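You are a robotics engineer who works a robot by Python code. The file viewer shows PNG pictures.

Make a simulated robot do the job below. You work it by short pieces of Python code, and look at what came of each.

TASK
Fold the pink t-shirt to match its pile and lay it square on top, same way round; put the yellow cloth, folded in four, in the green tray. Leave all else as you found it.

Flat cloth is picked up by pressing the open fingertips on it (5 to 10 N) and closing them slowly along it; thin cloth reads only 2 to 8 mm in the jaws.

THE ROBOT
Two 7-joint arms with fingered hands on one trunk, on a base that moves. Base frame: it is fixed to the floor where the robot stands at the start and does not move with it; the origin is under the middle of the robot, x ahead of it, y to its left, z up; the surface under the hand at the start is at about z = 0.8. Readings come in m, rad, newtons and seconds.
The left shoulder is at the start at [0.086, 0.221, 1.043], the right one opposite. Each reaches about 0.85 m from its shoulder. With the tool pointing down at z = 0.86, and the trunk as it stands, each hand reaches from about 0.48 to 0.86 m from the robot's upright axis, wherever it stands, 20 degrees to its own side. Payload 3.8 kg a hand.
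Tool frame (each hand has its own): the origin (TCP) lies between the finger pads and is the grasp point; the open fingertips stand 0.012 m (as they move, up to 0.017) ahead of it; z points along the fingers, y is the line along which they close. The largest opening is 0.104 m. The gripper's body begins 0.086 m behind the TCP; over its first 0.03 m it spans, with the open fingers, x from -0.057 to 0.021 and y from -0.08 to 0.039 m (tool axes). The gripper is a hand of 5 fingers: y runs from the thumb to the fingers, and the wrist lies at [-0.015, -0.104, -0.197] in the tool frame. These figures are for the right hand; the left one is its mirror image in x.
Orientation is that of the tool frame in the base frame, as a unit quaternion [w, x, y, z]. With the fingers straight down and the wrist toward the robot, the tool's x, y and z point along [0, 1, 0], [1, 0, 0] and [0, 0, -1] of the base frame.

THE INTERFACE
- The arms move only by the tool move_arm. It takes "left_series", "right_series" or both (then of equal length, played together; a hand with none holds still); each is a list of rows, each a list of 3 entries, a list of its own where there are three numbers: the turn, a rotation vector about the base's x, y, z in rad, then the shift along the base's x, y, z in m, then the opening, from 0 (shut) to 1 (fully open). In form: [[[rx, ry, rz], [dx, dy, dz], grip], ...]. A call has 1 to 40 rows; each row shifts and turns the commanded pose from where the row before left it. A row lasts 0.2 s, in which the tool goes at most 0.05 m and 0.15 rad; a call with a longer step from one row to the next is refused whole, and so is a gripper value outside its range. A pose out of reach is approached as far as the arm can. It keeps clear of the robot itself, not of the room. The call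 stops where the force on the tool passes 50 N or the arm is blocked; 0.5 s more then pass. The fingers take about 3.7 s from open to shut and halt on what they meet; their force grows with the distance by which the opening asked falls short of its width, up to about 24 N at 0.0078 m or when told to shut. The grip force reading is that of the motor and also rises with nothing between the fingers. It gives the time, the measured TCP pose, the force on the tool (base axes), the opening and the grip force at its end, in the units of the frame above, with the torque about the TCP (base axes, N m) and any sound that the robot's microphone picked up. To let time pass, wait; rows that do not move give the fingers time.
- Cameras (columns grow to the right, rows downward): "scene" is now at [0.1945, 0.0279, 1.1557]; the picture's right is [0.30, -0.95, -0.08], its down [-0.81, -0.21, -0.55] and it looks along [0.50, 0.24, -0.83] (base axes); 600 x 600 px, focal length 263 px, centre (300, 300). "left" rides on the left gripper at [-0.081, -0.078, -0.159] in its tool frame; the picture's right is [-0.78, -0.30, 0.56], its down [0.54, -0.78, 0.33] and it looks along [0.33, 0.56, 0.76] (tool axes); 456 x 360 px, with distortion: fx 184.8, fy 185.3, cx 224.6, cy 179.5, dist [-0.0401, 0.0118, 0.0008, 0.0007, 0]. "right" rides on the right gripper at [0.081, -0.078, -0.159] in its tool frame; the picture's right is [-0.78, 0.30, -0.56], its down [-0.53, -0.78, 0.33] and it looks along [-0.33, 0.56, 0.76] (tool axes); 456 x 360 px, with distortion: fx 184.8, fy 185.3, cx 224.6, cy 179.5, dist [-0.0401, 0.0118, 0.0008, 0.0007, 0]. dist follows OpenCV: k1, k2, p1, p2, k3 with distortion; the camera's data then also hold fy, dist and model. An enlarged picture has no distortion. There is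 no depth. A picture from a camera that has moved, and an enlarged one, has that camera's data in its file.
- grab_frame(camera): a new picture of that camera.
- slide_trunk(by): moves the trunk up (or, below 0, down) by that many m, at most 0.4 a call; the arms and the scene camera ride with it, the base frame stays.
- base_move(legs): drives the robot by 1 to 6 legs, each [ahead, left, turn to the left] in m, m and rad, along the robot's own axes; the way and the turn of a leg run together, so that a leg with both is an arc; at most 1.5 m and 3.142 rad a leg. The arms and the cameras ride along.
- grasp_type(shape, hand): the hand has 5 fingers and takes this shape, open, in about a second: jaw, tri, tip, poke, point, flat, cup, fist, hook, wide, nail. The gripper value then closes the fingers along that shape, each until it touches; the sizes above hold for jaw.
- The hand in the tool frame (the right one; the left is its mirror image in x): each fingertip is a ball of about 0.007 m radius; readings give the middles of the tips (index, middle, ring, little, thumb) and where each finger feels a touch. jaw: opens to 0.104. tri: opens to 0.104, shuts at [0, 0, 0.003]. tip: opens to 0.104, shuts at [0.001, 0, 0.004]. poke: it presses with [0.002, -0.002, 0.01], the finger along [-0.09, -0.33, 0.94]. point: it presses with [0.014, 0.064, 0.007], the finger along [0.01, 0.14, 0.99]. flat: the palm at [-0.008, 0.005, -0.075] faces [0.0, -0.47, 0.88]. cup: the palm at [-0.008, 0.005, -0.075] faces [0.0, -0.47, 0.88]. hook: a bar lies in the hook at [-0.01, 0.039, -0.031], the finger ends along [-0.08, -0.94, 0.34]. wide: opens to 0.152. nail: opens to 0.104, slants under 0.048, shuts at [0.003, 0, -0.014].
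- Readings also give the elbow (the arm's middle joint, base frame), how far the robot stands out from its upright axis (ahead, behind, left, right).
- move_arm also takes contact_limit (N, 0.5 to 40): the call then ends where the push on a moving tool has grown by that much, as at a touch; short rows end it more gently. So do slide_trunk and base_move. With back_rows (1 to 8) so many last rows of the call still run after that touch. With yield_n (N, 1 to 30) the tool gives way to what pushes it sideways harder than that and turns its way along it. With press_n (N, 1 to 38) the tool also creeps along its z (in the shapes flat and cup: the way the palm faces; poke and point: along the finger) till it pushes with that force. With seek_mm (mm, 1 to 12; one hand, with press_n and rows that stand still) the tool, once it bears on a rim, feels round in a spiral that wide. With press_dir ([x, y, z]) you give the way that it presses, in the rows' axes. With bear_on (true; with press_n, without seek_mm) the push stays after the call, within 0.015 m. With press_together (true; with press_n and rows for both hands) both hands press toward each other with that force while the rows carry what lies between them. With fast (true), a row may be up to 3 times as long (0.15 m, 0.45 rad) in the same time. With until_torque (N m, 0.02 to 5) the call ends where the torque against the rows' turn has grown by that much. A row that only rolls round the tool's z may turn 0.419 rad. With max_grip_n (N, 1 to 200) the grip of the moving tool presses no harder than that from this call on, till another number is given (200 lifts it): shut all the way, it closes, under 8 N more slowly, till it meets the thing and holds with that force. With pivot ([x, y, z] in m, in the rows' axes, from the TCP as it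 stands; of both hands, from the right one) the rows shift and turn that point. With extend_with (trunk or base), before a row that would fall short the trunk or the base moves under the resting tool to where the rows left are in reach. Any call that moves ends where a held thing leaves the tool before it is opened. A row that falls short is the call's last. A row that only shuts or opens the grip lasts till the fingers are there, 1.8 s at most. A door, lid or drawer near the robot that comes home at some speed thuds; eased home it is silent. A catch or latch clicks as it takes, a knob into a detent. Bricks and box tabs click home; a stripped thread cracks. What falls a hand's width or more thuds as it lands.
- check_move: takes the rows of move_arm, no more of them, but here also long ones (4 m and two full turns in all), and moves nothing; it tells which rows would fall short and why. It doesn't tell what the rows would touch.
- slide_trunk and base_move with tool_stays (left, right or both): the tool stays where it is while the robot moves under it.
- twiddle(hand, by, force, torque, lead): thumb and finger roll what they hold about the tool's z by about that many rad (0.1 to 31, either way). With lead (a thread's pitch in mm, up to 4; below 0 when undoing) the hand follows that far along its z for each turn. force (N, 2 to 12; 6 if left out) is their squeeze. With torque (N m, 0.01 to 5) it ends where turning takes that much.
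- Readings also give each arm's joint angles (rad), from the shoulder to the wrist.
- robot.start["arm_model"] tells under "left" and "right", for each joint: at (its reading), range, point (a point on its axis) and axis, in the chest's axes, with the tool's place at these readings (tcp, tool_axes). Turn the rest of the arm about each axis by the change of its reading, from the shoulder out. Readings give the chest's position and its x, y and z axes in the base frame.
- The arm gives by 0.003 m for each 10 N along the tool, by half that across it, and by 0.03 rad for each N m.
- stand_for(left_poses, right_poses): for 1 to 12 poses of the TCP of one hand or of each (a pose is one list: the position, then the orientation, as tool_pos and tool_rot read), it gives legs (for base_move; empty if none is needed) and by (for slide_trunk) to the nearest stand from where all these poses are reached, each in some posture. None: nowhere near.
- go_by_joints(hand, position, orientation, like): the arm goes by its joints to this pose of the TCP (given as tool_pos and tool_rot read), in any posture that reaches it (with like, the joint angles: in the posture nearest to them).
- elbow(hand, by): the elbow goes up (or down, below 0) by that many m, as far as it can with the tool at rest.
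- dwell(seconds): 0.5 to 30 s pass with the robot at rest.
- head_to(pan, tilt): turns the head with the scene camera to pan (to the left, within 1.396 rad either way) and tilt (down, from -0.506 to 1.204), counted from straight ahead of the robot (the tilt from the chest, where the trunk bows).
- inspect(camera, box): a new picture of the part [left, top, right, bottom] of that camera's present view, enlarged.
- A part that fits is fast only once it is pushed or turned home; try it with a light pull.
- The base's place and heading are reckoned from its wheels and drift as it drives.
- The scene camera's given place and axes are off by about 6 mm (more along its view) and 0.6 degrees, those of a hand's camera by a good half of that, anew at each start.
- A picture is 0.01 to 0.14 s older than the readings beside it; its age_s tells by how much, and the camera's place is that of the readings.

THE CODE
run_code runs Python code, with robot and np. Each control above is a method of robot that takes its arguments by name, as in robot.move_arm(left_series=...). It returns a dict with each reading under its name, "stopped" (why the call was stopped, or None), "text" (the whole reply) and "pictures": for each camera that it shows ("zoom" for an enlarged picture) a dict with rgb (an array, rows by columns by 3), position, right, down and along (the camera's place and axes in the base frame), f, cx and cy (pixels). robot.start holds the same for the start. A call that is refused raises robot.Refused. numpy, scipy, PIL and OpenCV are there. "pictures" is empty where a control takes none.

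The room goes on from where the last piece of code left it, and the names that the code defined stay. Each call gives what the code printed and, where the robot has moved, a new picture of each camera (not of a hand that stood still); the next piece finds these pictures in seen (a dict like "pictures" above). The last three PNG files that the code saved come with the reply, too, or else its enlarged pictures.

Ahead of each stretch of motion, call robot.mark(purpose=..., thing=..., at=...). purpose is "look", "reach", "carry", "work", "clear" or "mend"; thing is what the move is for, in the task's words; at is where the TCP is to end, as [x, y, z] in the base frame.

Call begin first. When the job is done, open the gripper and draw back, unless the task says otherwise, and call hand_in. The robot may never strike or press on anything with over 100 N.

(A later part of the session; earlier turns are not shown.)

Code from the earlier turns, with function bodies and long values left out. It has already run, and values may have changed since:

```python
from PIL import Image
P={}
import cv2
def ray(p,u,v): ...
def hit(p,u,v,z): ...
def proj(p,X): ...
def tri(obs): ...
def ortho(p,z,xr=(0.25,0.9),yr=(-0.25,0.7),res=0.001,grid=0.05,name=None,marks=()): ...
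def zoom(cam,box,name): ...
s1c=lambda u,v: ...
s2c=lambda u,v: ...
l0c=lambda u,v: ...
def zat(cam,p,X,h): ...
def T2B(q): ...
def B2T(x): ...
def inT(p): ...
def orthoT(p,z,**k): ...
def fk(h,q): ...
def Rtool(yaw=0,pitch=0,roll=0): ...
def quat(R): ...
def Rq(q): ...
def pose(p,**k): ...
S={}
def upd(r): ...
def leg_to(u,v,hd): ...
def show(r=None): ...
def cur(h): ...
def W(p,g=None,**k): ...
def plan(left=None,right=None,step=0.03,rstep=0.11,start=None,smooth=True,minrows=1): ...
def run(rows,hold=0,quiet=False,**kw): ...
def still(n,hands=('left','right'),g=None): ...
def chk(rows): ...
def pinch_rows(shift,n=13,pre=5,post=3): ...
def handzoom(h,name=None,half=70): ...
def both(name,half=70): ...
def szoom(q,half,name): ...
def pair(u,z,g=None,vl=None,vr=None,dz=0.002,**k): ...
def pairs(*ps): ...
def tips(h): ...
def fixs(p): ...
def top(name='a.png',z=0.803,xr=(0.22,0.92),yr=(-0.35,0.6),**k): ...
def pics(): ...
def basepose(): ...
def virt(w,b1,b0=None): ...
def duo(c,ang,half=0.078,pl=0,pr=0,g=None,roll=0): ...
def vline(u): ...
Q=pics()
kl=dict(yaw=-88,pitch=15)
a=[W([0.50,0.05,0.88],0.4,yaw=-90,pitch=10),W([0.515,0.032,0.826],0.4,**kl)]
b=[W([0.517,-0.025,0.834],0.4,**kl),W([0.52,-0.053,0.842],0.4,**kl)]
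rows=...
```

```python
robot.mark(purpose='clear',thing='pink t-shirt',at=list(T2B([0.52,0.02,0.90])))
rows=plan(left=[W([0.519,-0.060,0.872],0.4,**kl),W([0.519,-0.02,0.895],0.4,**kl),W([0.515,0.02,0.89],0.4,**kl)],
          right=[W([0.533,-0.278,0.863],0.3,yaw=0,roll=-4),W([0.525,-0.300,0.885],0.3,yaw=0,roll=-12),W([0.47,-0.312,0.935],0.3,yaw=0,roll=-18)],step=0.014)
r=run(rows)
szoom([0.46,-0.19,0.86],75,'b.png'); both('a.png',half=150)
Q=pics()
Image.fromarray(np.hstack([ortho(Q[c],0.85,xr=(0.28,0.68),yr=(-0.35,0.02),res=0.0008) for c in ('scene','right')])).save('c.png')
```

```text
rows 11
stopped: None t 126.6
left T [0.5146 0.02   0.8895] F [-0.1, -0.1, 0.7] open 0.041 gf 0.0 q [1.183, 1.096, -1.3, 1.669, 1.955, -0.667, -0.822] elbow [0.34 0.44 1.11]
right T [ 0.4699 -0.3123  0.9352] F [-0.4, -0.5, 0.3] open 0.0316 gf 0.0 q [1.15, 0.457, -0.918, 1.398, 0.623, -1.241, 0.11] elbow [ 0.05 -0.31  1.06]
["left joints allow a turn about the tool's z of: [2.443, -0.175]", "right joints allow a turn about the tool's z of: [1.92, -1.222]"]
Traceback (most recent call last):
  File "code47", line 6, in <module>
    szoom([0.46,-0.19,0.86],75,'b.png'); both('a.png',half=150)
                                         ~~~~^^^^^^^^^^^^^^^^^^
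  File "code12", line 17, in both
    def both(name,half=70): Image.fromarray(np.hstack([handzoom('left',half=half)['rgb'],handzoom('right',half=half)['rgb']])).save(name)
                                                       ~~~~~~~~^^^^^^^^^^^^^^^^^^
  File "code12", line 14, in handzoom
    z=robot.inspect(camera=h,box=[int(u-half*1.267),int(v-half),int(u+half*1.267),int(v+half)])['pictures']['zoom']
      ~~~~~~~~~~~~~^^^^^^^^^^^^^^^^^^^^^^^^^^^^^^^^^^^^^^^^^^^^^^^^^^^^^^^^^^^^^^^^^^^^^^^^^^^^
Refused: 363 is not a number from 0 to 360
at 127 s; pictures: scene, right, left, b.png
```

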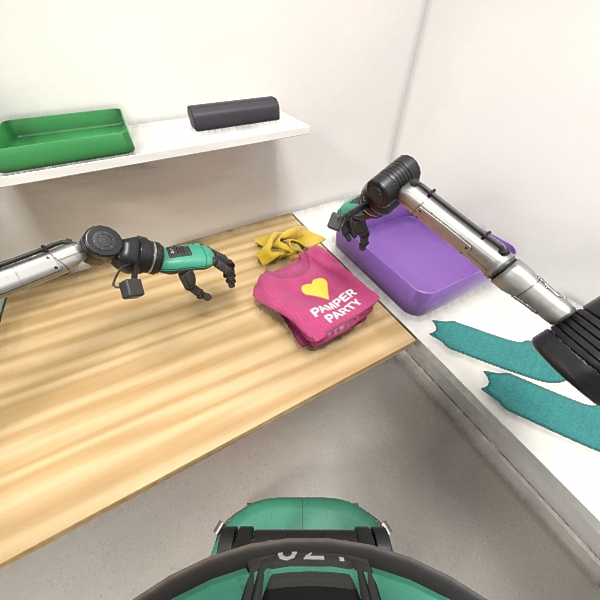

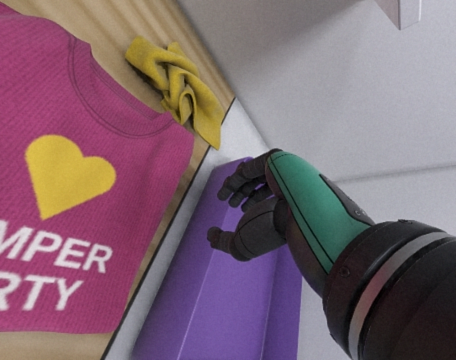

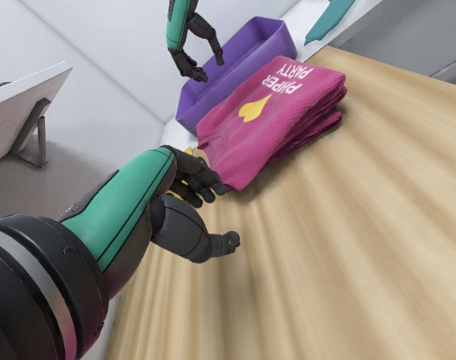

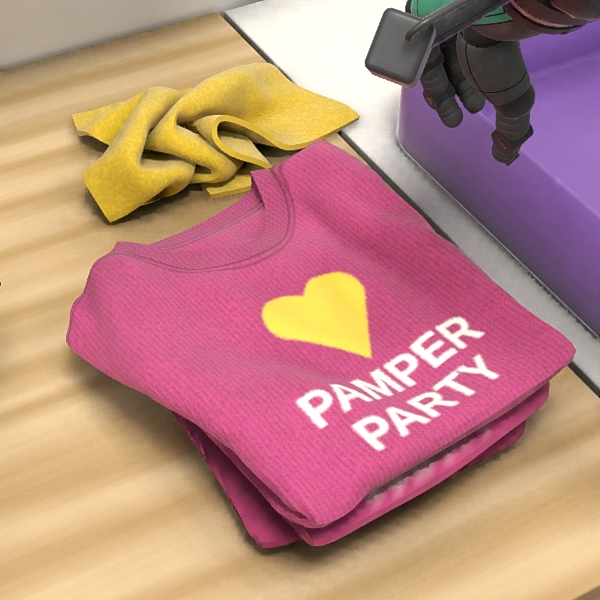

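```python
Q=pics()
Image.fromarray(np.hstack([ortho(Q[c],0.85,xr=(0.28,0.68),yr=(-0.36,0.02),res=0.0008) for c in ('scene','left','right')])).save('c.png')
zs=inT(fixs(szoom([0.46,-0.19,0.86],75,'b.png')))
zl=inT(robot.inspect(camera='left',box=[160,40,388,220])['pictures']['zoom']); Image.fromarray(zl['rgb']).resize((912,720),Image.BICUBIC).save('a.png')
```

```text
at 127 s; pictures: c.png, b.png, a.png
```

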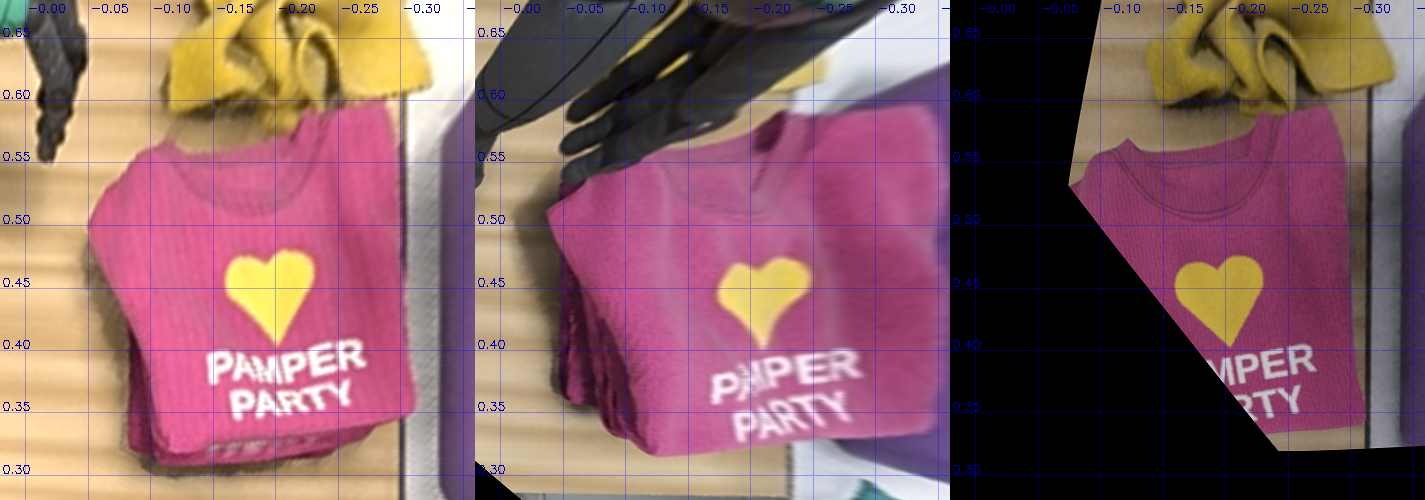

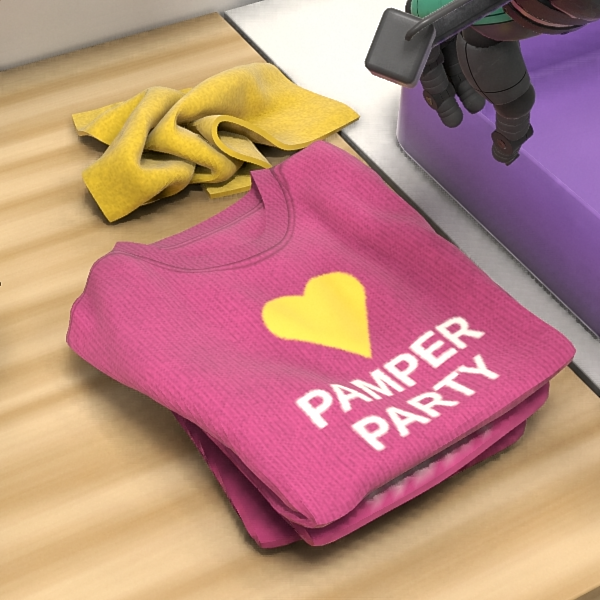

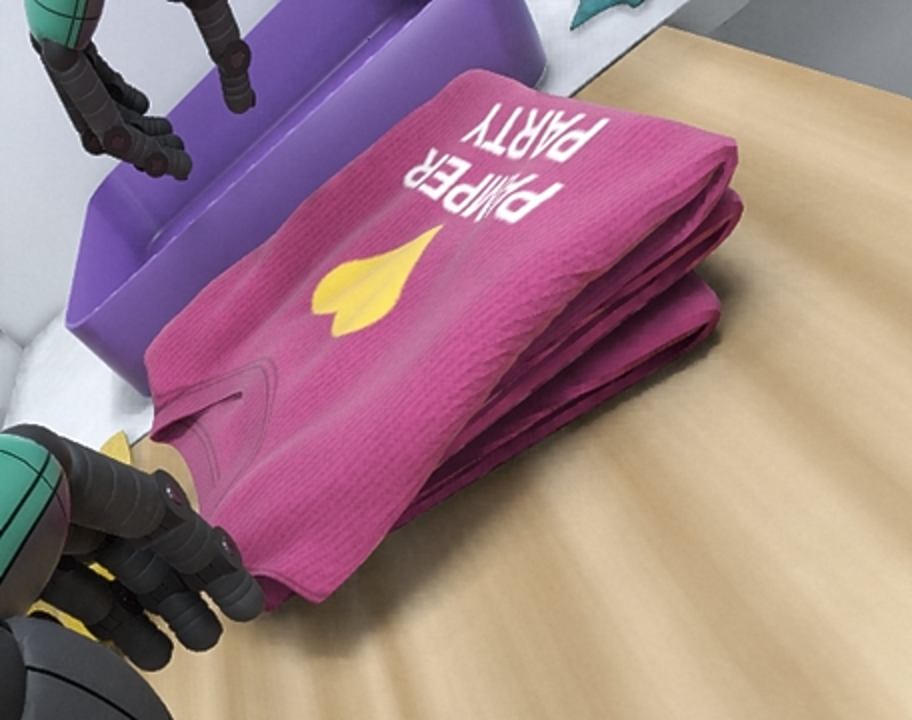

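```python
import time
print('L corner',tri([(zs,68,343),(zl,322/2,602/2)]))
print('L corner2',tri([(zs,74,305),(zl,262/2,577/2)]))
print('heart',tri([(zs,370,358),(zl,442/2,225/2)]))
print('shirt nearL',tri([(zs,312,527),(zl,735/2,143/2)]))
print('upper nearL',tri([(zs,313,545),(zl,741/2,208/2)]))
print('lower nearL',tri([(zs,263,548),(zl,718/2,318/2)]))
print('collarR',tri([(zs,252,171),(zl,153/2,437/2)]))
szoom([0.51,-0.08,0.84],35,'a.png');
```

```text
L corner (array([ 0.5187, -0.0544,  0.8318]), [[0.0, -0.5], [0.4, 0.1]])
L corner2 (array([ 0.5327, -0.0663,  0.8484]), [[-0.1, -2.1], [1.6, 0.4]])
heart (array([ 0.4015, -0.1987,  0.8552]), [[0.0, -1.0], [0.6, 0.1]])
shirt nearL (array([ 0.3189, -0.111 ,  0.8557]), [[0.9, -3.7], [3.1, 0.6]])
upper nearL (array([ 0.3217, -0.1141,  0.8306]), [[0.4, -1.5], [1.2, 0.3]])
lower nearL (array([ 0.3452, -0.097 ,  0.8075]), [[0.4, -1.3], [1.0, 0.3]])
collarR (array([ 0.59  , -0.2231,  0.8516]), [[0.3, 1.4], [-0.9, -0.2]])
at 127 s; pictures: a.png
```

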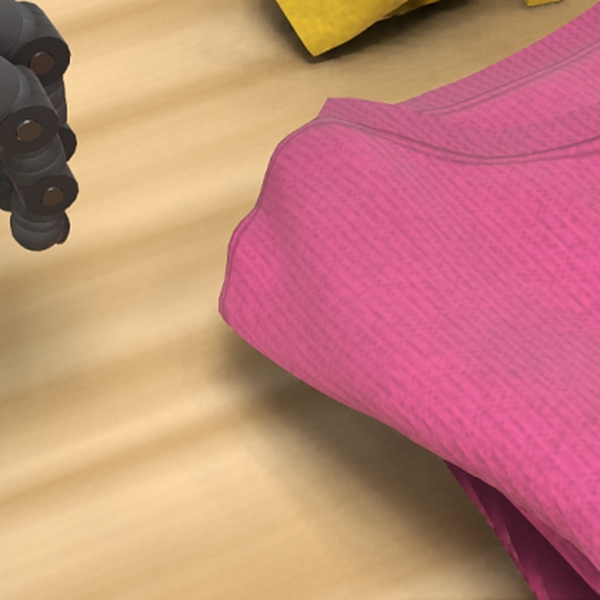

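```python
kp=dict(yaw=-81,pitch=4)
rows=plan(left=[W([0.50,-0.07,0.90],0.3,yaw=-83,pitch=8),W([0.497,-0.106,0.885],0.28,**kp),W([0.497,-0.106,0.869],0.28,**kp)],step=0.02)
chk(rows)
robot.mark(purpose='reach',thing='pink t-shirt, left shoulder',at=list(T2B([0.497,-0.106,0.862])))
r=run(rows,quiet=True)
r=run(still(7,hands=('left',)),press_n=5)
szoom([0.50,-0.11,0.86],40,'b.png'); handzoom('left','a.png',half=70);
```

```text
every row is in reach
left fingertips at the last pose, as now bent (base frame): [[0.511, -0.053, 0.867], [0.527, -0.048, 0.867], [0.543, -0.042, 0.87], [0.558, -0.039, 0.883], [0.499, 0.003, 0.864]]
rows 7
stopped: None t 130.4
left T [ 0.4973 -0.1068  0.8587] F [0.1, 0.0, 1.5] open 0.0308 gf 0.1 q [1.388, 0.663, -1.529, 1.452, 1.475, -0.696, -0.171] elbow [0.38 0.32 1.11]
right T [ 0.4704 -0.3124  0.9351] F [0.0, 0.1, 0.3] open 0.0316 gf 0.1 q [1.15, 0.456, -0.92, 1.395, 0.623, -1.241, 0.108] elbow [ 0.05 -0.31  1.06]
["left joints allow a turn about the tool's z of: [1.222, -2.793]"]
at 131 s; pictures: scene, left, b.png, a.png
```

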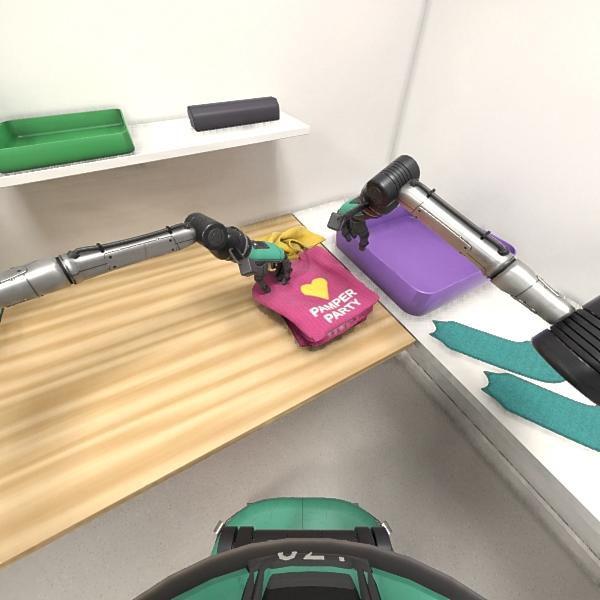

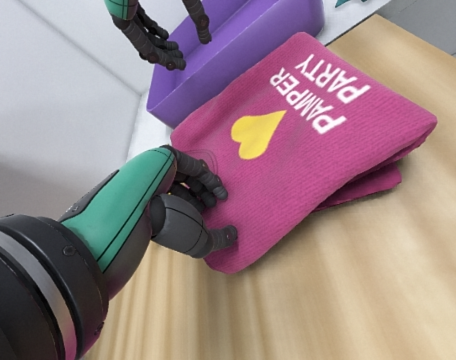

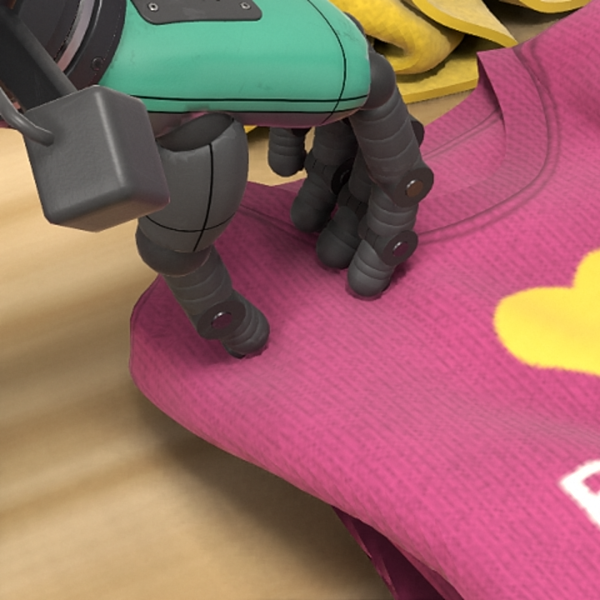

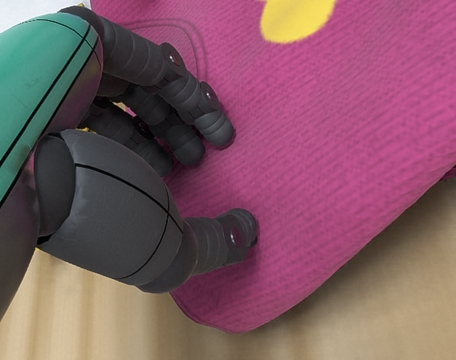

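```python
robot.mark(purpose='work',thing='pink t-shirt: take in the left shoulder',at=list(T2B([0.495,-0.12,0.856])))
r=run(pinch_rows({'left':[0.002,-0.012,0]},n=9,pre=4),press_n=5)
szoom([0.48,-0.15,0.86],60,'b.png'); handzoom('left','a.png',half=80);
```

```text
rows 16
stopped: None t 134.8
left T [ 0.4987 -0.1193  0.8569] F [-1.6, 2.7, 5.8] open 0.0055 gf 23.9 q [1.382, 0.618, -1.524, 1.401, 1.475, -0.696, -0.18] elbow [0.38 0.3  1.11]
right T [ 0.4699 -0.312   0.9356] F [-0.1, 0.0, 0.1] open 0.0316 gf 0.0 q [1.15, 0.456, -0.92, 1.395, 0.623, -1.241, 0.108] elbow [ 0.05 -0.31  1.06]
["left joints allow a turn about the tool's z of: [1.047, -2.618]"]
at 136 s; pictures: scene, left, b.png, a.png
```

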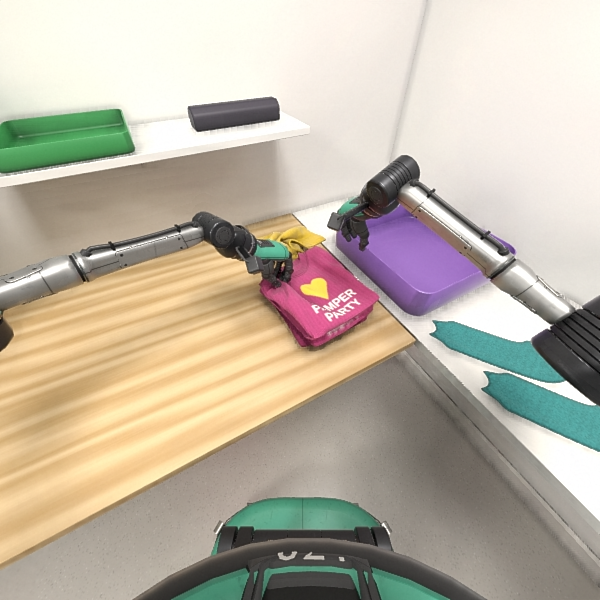

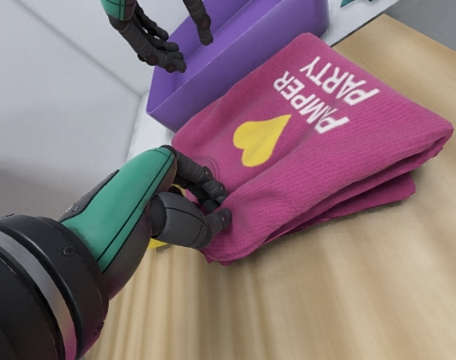

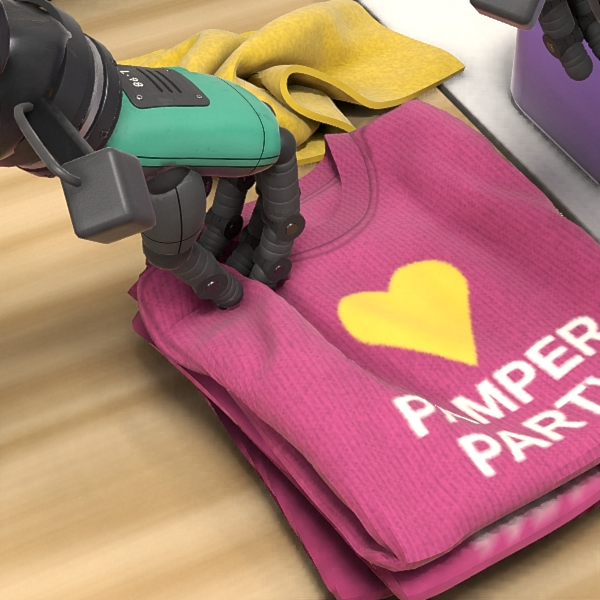

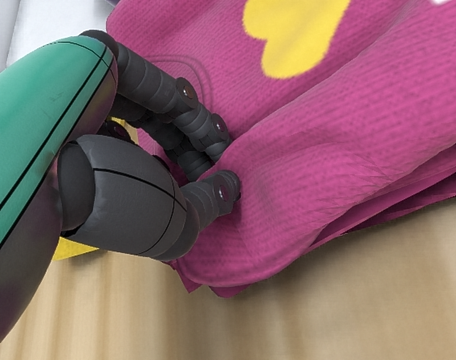

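```python
robot.mark(purpose='work',thing='pink t-shirt: turn the left shoulder under',at=list(T2B([0.495,-0.097,0.872])))
r=run(plan(left=[W([0.498,-0.127,0.878],yaw=-81,pitch=10),W([0.497,-0.134,0.902],yaw=-81,pitch=25)],step=0.008,rstep=0.06))
szoom([0.48,-0.15,0.86],60,'b.png'); handzoom('left','a.png',half=100);
```

```text
rows 8
stopped: None t 137.7
left T [ 0.4967 -0.1332  0.8997] F [-0.3, -0.1, 0.2] open 0.0051 gf 23.9 q [1.253, 0.761, -1.403, 1.567, 1.525, -0.379, -0.293] elbow [0.37 0.35 1.09]
right T [ 0.4704 -0.3124  0.9352] F [-0.3, 0.0, 0.2] open 0.0316 gf 0.1 q [1.15, 0.456, -0.92, 1.395, 0.623, -1.241, 0.108] elbow [ 0.05 -0.31  1.06]
["left joints allow a turn about the tool's z of: [0.0, 0.0]"]
at 138 s; pictures: scene, left, b.png, a.png
```

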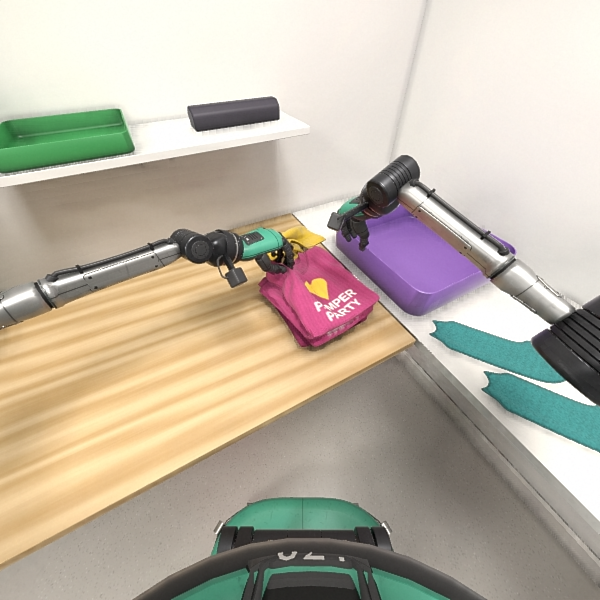

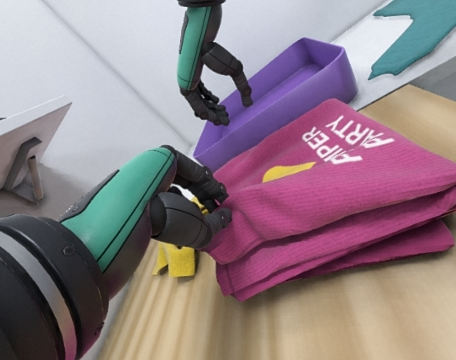

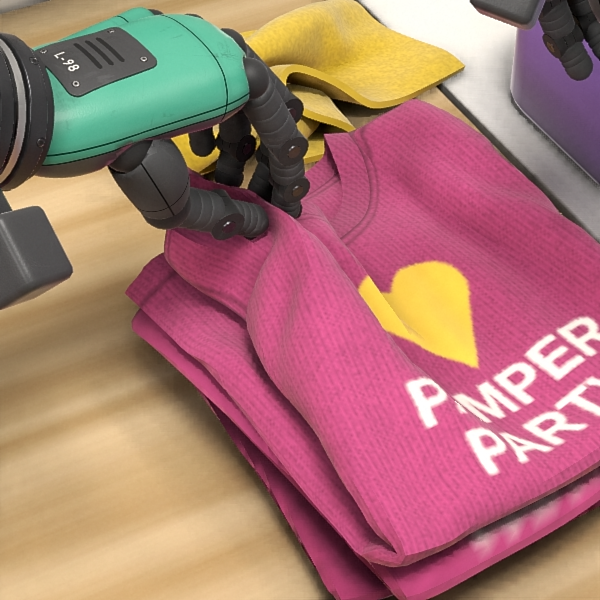

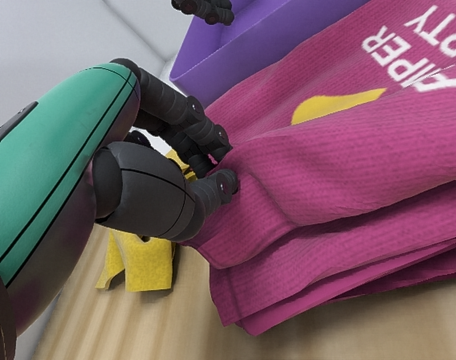

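```python
zs=inT(fixs(szoom([0.50,-0.11,0.87],35,'b.png')))
zl=inT(robot.inspect(camera='left',box=[165,180,317,300])['pictures']['zoom']); Image.fromarray(zl['rgb']).resize((912,720),Image.BICUBIC).save('a.png')
for pt in (40,50,58):
    print(pt); chk(plan(left=[W([0.497,-0.15,0.905],yaw=-81,pitch=pt),W([0.499,-0.125,0.888],yaw=-81,pitch=pt),W([0.502,-0.10,0.876],yaw=-81,pitch=pt-5),W([0.51,-0.05,0.90],yaw=-81,pitch=pt-10)],step=0.01,rstep=0.06))
```

```text
40
every row is in reach
left fingertips at the last pose, as now bent (base frame): [[0.509, 0.019, 0.902], [0.525, 0.025, 0.901], [0.54, 0.038, 0.901], [0.552, 0.047, 0.912], [0.509, 0.035, 0.898]]
50
every row is in reach
left fingertips at the last pose, as now bent (base frame): [[0.509, 0.02, 0.904], [0.525, 0.026, 0.903], [0.54, 0.038, 0.901], [0.551, 0.049, 0.912], [0.509, 0.035, 0.897]]
58
every row is in reach
left fingertips at the last pose, as now bent (base frame): [[0.509, 0.021, 0.905], [0.525, 0.027, 0.904], [0.54, 0.038, 0.902], [0.55, 0.051, 0.911], [0.509, 0.035, 0.897]]
at 138 s; pictures: scene, b.png, a.png
```

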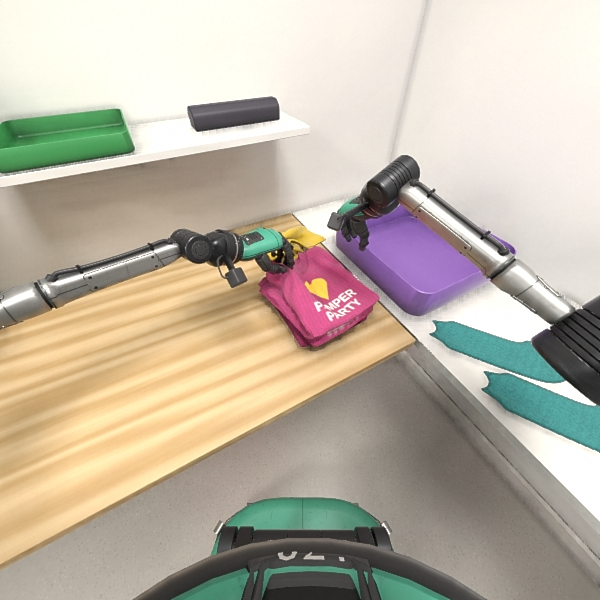

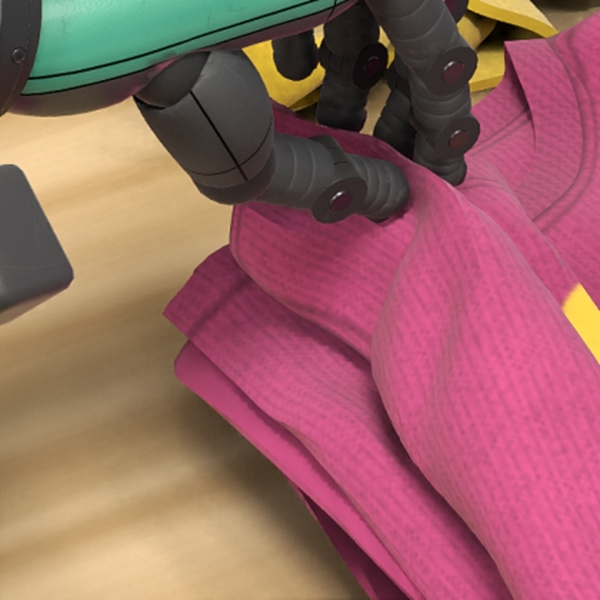

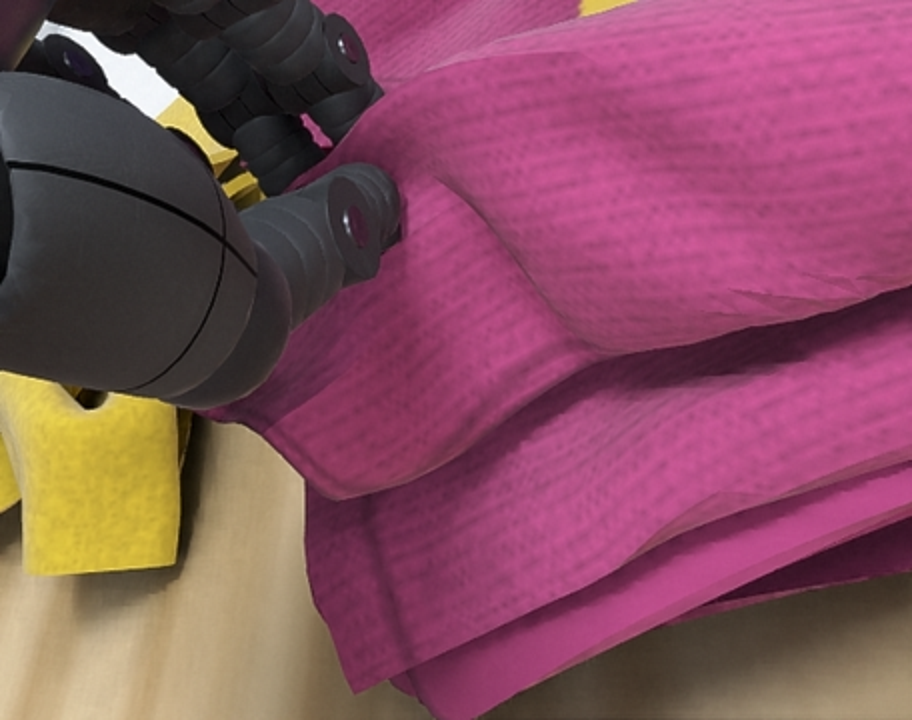

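```python
print(tri([(zs,234,252),(zl,337/2,498/2)]),tri([(zs,372,365),(zl,597/2,355/2)]),tri([(zs,163,314),(zl,355/2,692/2)]))
r=run(plan(left=[W([0.494,-0.152,0.902],yaw=-81,pitch=50)],step=0.008,rstep=0.06))
zs=inT(fixs(szoom([0.50,-0.12,0.87],45,'b.png')))
zl=inT(robot.inspect(camera='left',box=[150,170,340,320])['pictures']['zoom']); Image.fromarray(zl['rgb']).resize((912,720),Image.BICUBIC).save('a.png')
```

```text
(array([ 0.5194, -0.0951,  0.8754]), [[0.0, -1.1], [0.8, 0.4]]) (array([ 0.4762, -0.1164,  0.8591]), [[0.9, -3.1], [2.1, 1.7]]) (array([ 0.5415, -0.0786,  0.8406]), [[0.9, -3.0], [1.9, 2.0]])
rows 8
stopped: None t 139.8
left T [ 0.4941 -0.1533  0.9016] F [-0.1, -0.1, 0.1] open 0.0051 gf 23.8 q [0.632, 0.539, -0.714, 1.478, 2.112, -0.384, -1.389] elbow [0.29 0.34 0.96]
right T [ 0.4704 -0.3125  0.9352] F [-0.4, -0.4, 0.5] open 0.0316 gf 0.1 q [1.15, 0.456, -0.92, 1.395, 0.623, -1.241, 0.108] elbow [ 0.05 -0.31  1.06]
["left joints allow a turn about the tool's z of: [2.618, -0.873]"]
at 140 s; pictures: scene, left, b.png, a.png
```

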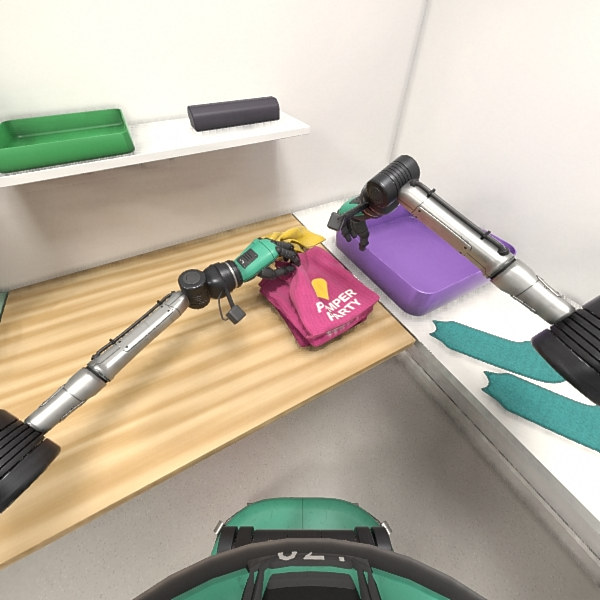

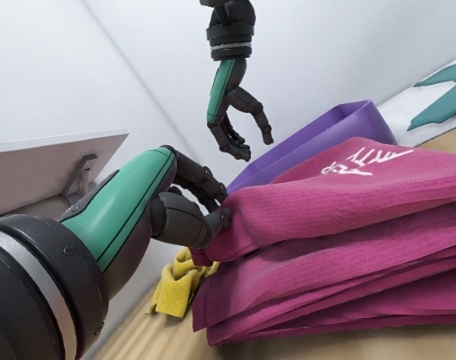

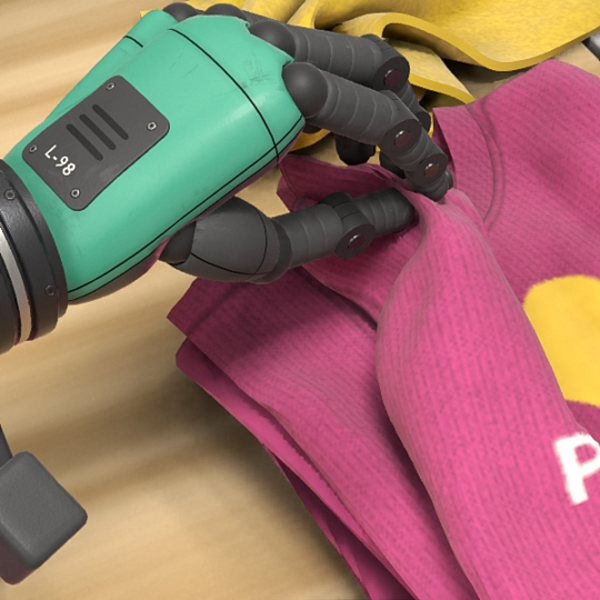

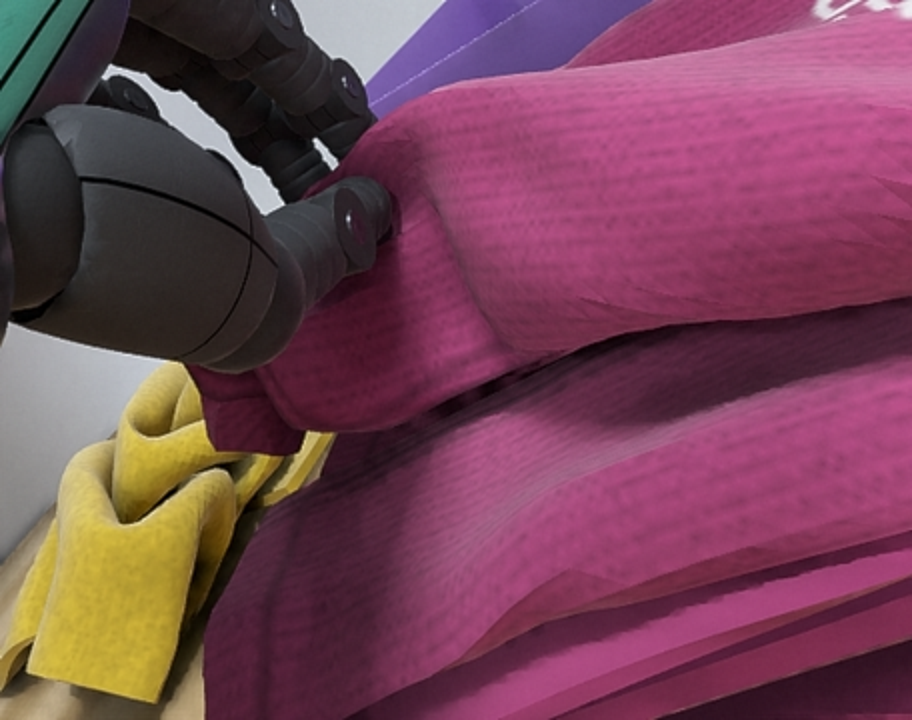

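```python
r=run(plan(left=[W([0.495,-0.150,0.886],yaw=-81,pitch=48),W([0.499,-0.125,0.878],yaw=-81,pitch=42),W([0.503,-0.106,0.873],yaw=-81,pitch=34)],step=0.006,rstep=0.05),contact_limit=3)
zs=inT(fixs(szoom([0.47,-0.16,0.86],65,'b.png')))
zl=inT(robot.inspect(camera='left',box=[150,140,400,340])['pictures']['zoom']); Image.fromarray(zl['rgb']).resize((912,720),Image.BICUBIC).save('a.png')
```

```text
rows 11
stopped: None t 142.9
left T [ 0.5032 -0.1056  0.8732] F [-0.6, -0.2, 0.6] open 0.0051 gf 24.0 q [0.904, 0.803, -1.1, 1.567, 1.895, -0.3, -0.894] elbow [0.34 0.38 1.03]
right T [ 0.4704 -0.3125  0.9351] F [-0.2, 0.1, 0.1] open 0.0316 gf 0.1 q [1.15, 0.456, -0.92, 1.395, 0.623, -1.241, 0.108] elbow [ 0.05 -0.31  1.06]
["left joints allow a turn about the tool's z of: [2.618, 0.0]"]
at 144 s; pictures: scene, left, b.png, a.png
```

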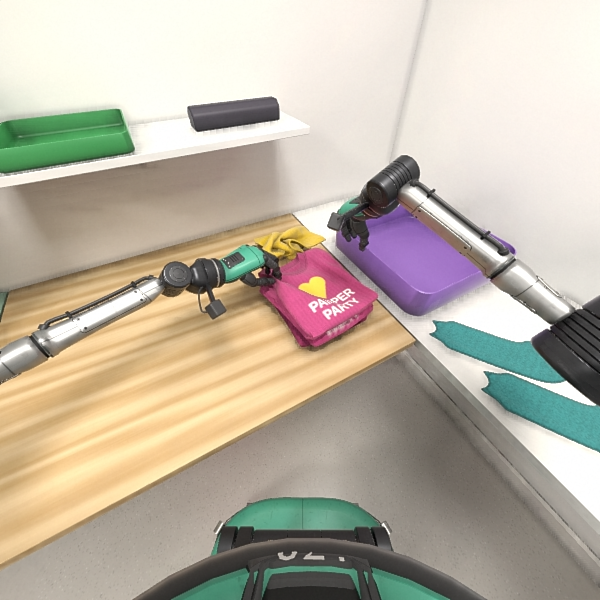

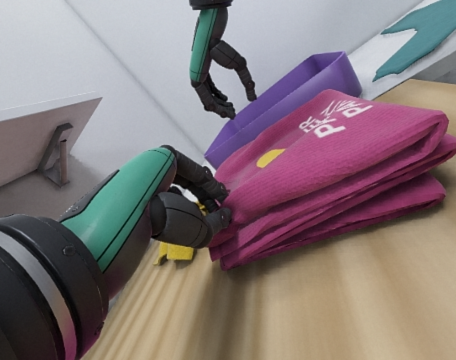

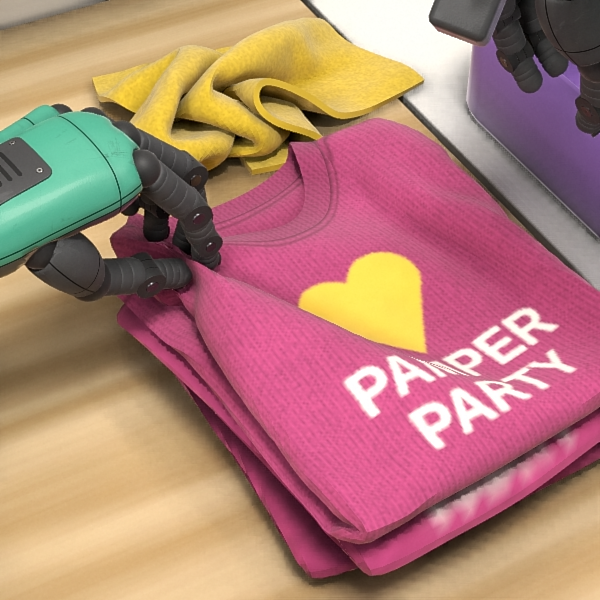

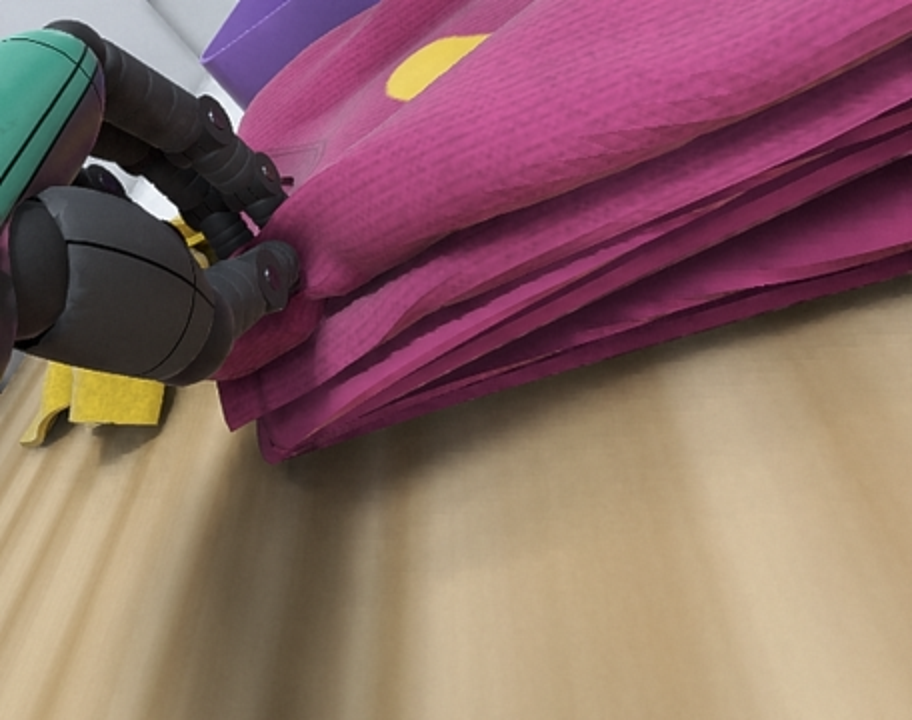

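```python
robot.mark(purpose='clear',thing='pink t-shirt',at=list(T2B([0.52,0.04,0.92])))
r=run(plan(left=[W([0.503,-0.104,0.874],0.14,yaw=-81,pitch=32),W([0.504,-0.098,0.879],0.3,yaw=-81,pitch=29),W([0.508,-0.06,0.90],0.34,yaw=-81,pitch=22),W([0.50,0.05,0.94],0.4,yaw=-78,pitch=8)],step=0.02,rstep=0.07))
zs=inT(fixs(szoom([0.46,-0.19,0.86],75,'b.png')))
Q=pics()
Image.fromarray(np.hstack([ortho(Q[c],0.852,xr=(0.28,0.68),yr=(-0.36,0.02),res=0.0008) for c in ('scene','left','right')])).save('c.png')
```

```text
rows 14
stopped: None t 147.1
left T [0.4993 0.0507 0.9405] F [0.2, 0.3, 0.3] open 0.0417 gf 0.1 q [1.288, 1.23, -1.283, 1.901, 1.634, -0.773, -0.298] elbow [0.33 0.47 1.14]
right T [ 0.4702 -0.3123  0.9353] F [-0.2, -0.1, 0.4] open 0.0316 gf 0.0 q [1.152, 0.456, -0.918, 1.396, 0.625, -1.243, 0.108] elbow [ 0.05 -0.31  1.06]
["left joints allow a turn about the tool's z of: [2.793, -2.967]"]
at 147 s; pictures: scene, left, b.png, c.png
```

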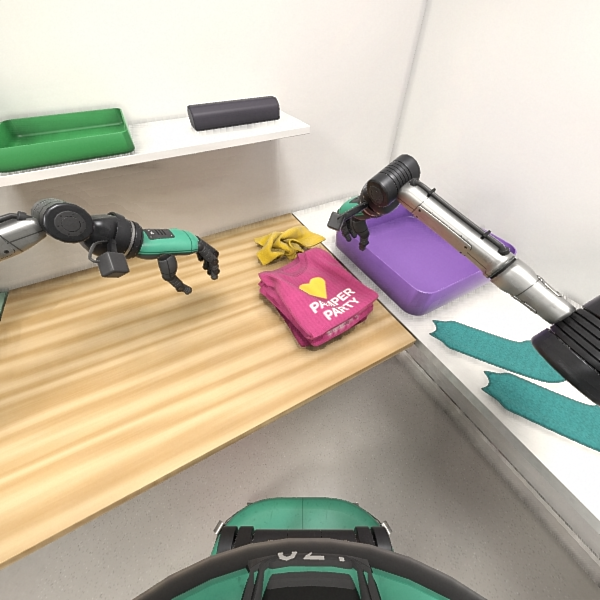

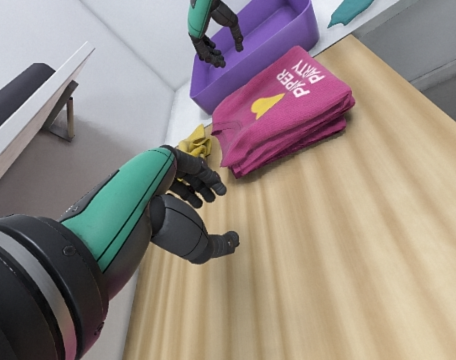

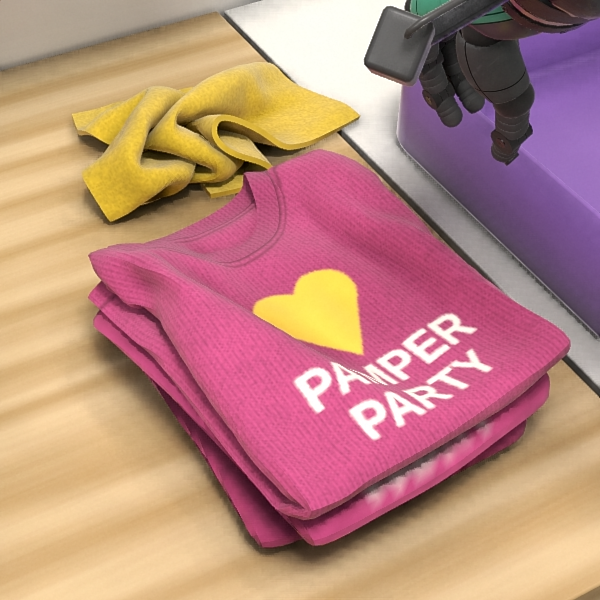

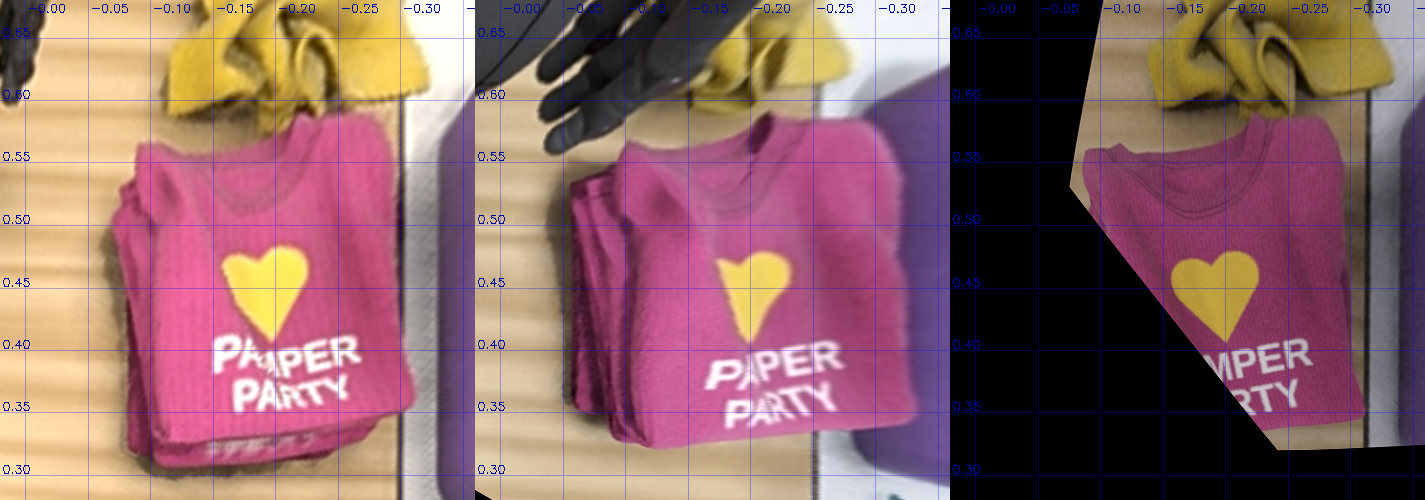

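```python
zs=inT(fixs(szoom([0.70,-0.23,0.82],42,'b.png')))
pr=robot.grab_frame(camera='right')['pictures']['right']
zr=inT(robot.inspect(camera='right',box=[100,25,264,155])['pictures']['zoom']); Image.fromarray(zr['rgb']).resize((912,720),Image.BICUBIC).save('a.png')
Q=pics()
Image.fromarray(np.hstack([ortho(p_,0.812,xr=(0.56,0.86),yr=(-0.40,-0.06),res=0.0006) for p_ in (zs,zr)])).save('c.png')
```

```text
at 147 s; pictures: b.png, a.png, c.png
```

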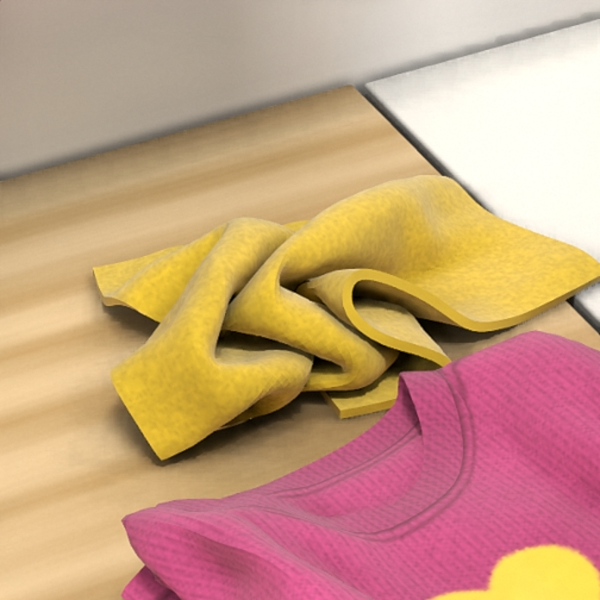

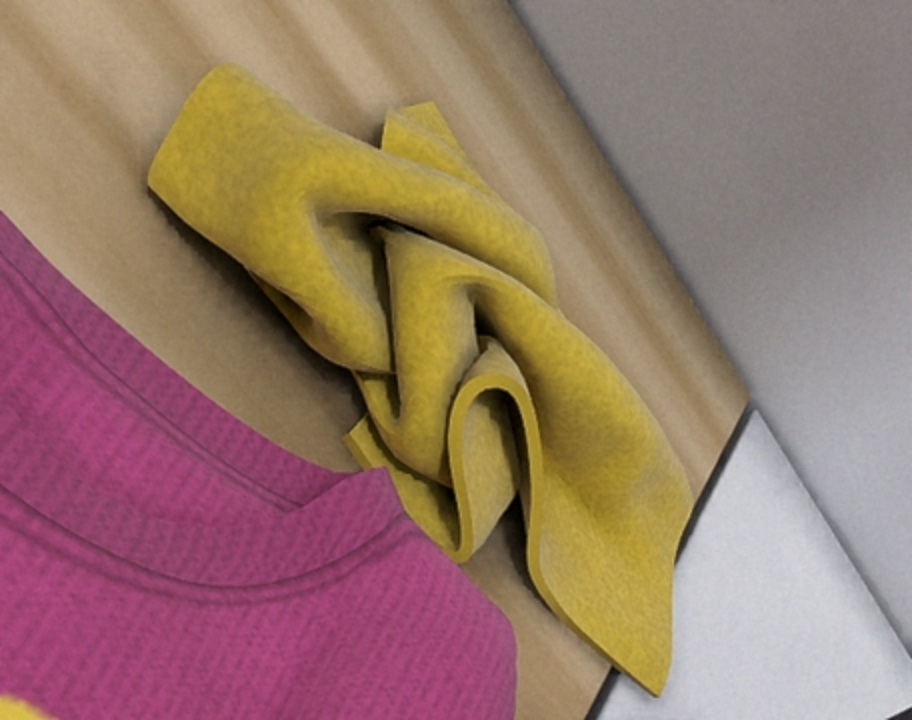

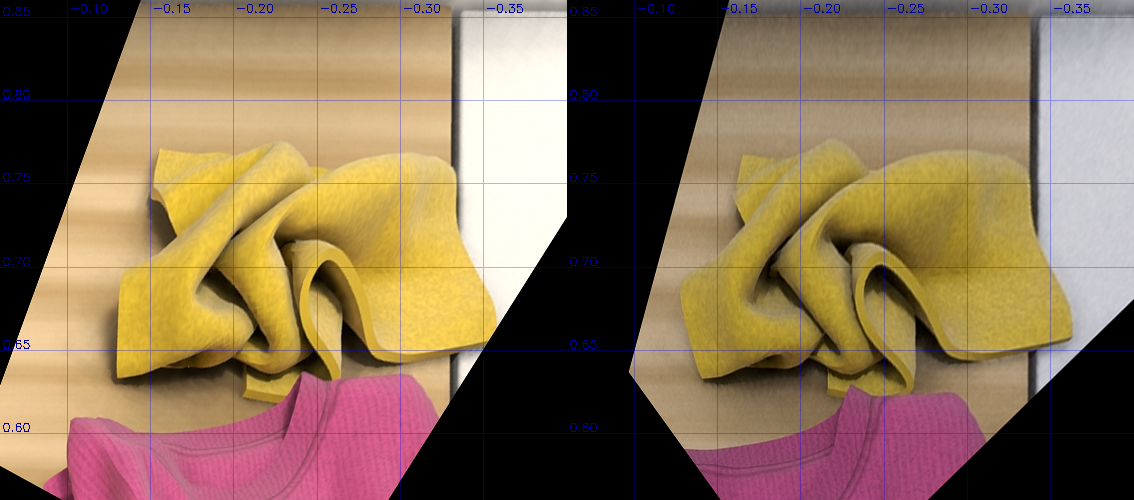

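```python
for n,a,b in [('B',(162,460),(149,183)),('B up',(113,371),(222,64)),('C',(93,267),(433,102)),('D',(339,412),(345,438)),('notch',(215,358),(318,213))]:
    print(n,tri([(zs,*a),(zr,b[0]/2,b[1]/2)]))
s6=Q['scene']
Image.fromarray(np.vstack([cv2.resize(P['s4']['rgb'][80:145,255:395],None,fx=7,fy=7,interpolation=cv2.INTER_CUBIC),cv2.resize(s6['rgb'][100:180,0:140],None,fx=7,fy=7,interpolation=cv2.INTER_CUBIC)])).save('a.png')
Image.fromarray(cv2.resize(P['r4']['rgb'][0:80,130:270],None,fx=7,fy=7,interpolation=cv2.INTER_CUBIC)).save('b.png')
```

```text
B (array([ 0.6534, -0.1372,  0.7934]), [[1.1, 2.0], [0.9, -1.4]])
B up (array([ 0.678 , -0.1299,  0.8238]), [[2.3, 5.6], [2.9, -3.4]])
C (array([ 0.7974, -0.1638,  0.7929]), [[0.2, 1.4], [0.7, -0.5]])
D (array([ 0.6479, -0.2183,  0.7901]), [[3.0, 3.9], [1.4, -2.9]])
notch (array([ 0.6657, -0.17  ,  0.8258]), [[0.9, 2.1], [1.1, -1.2]])
at 147 s; pictures: a.png, b.png
```

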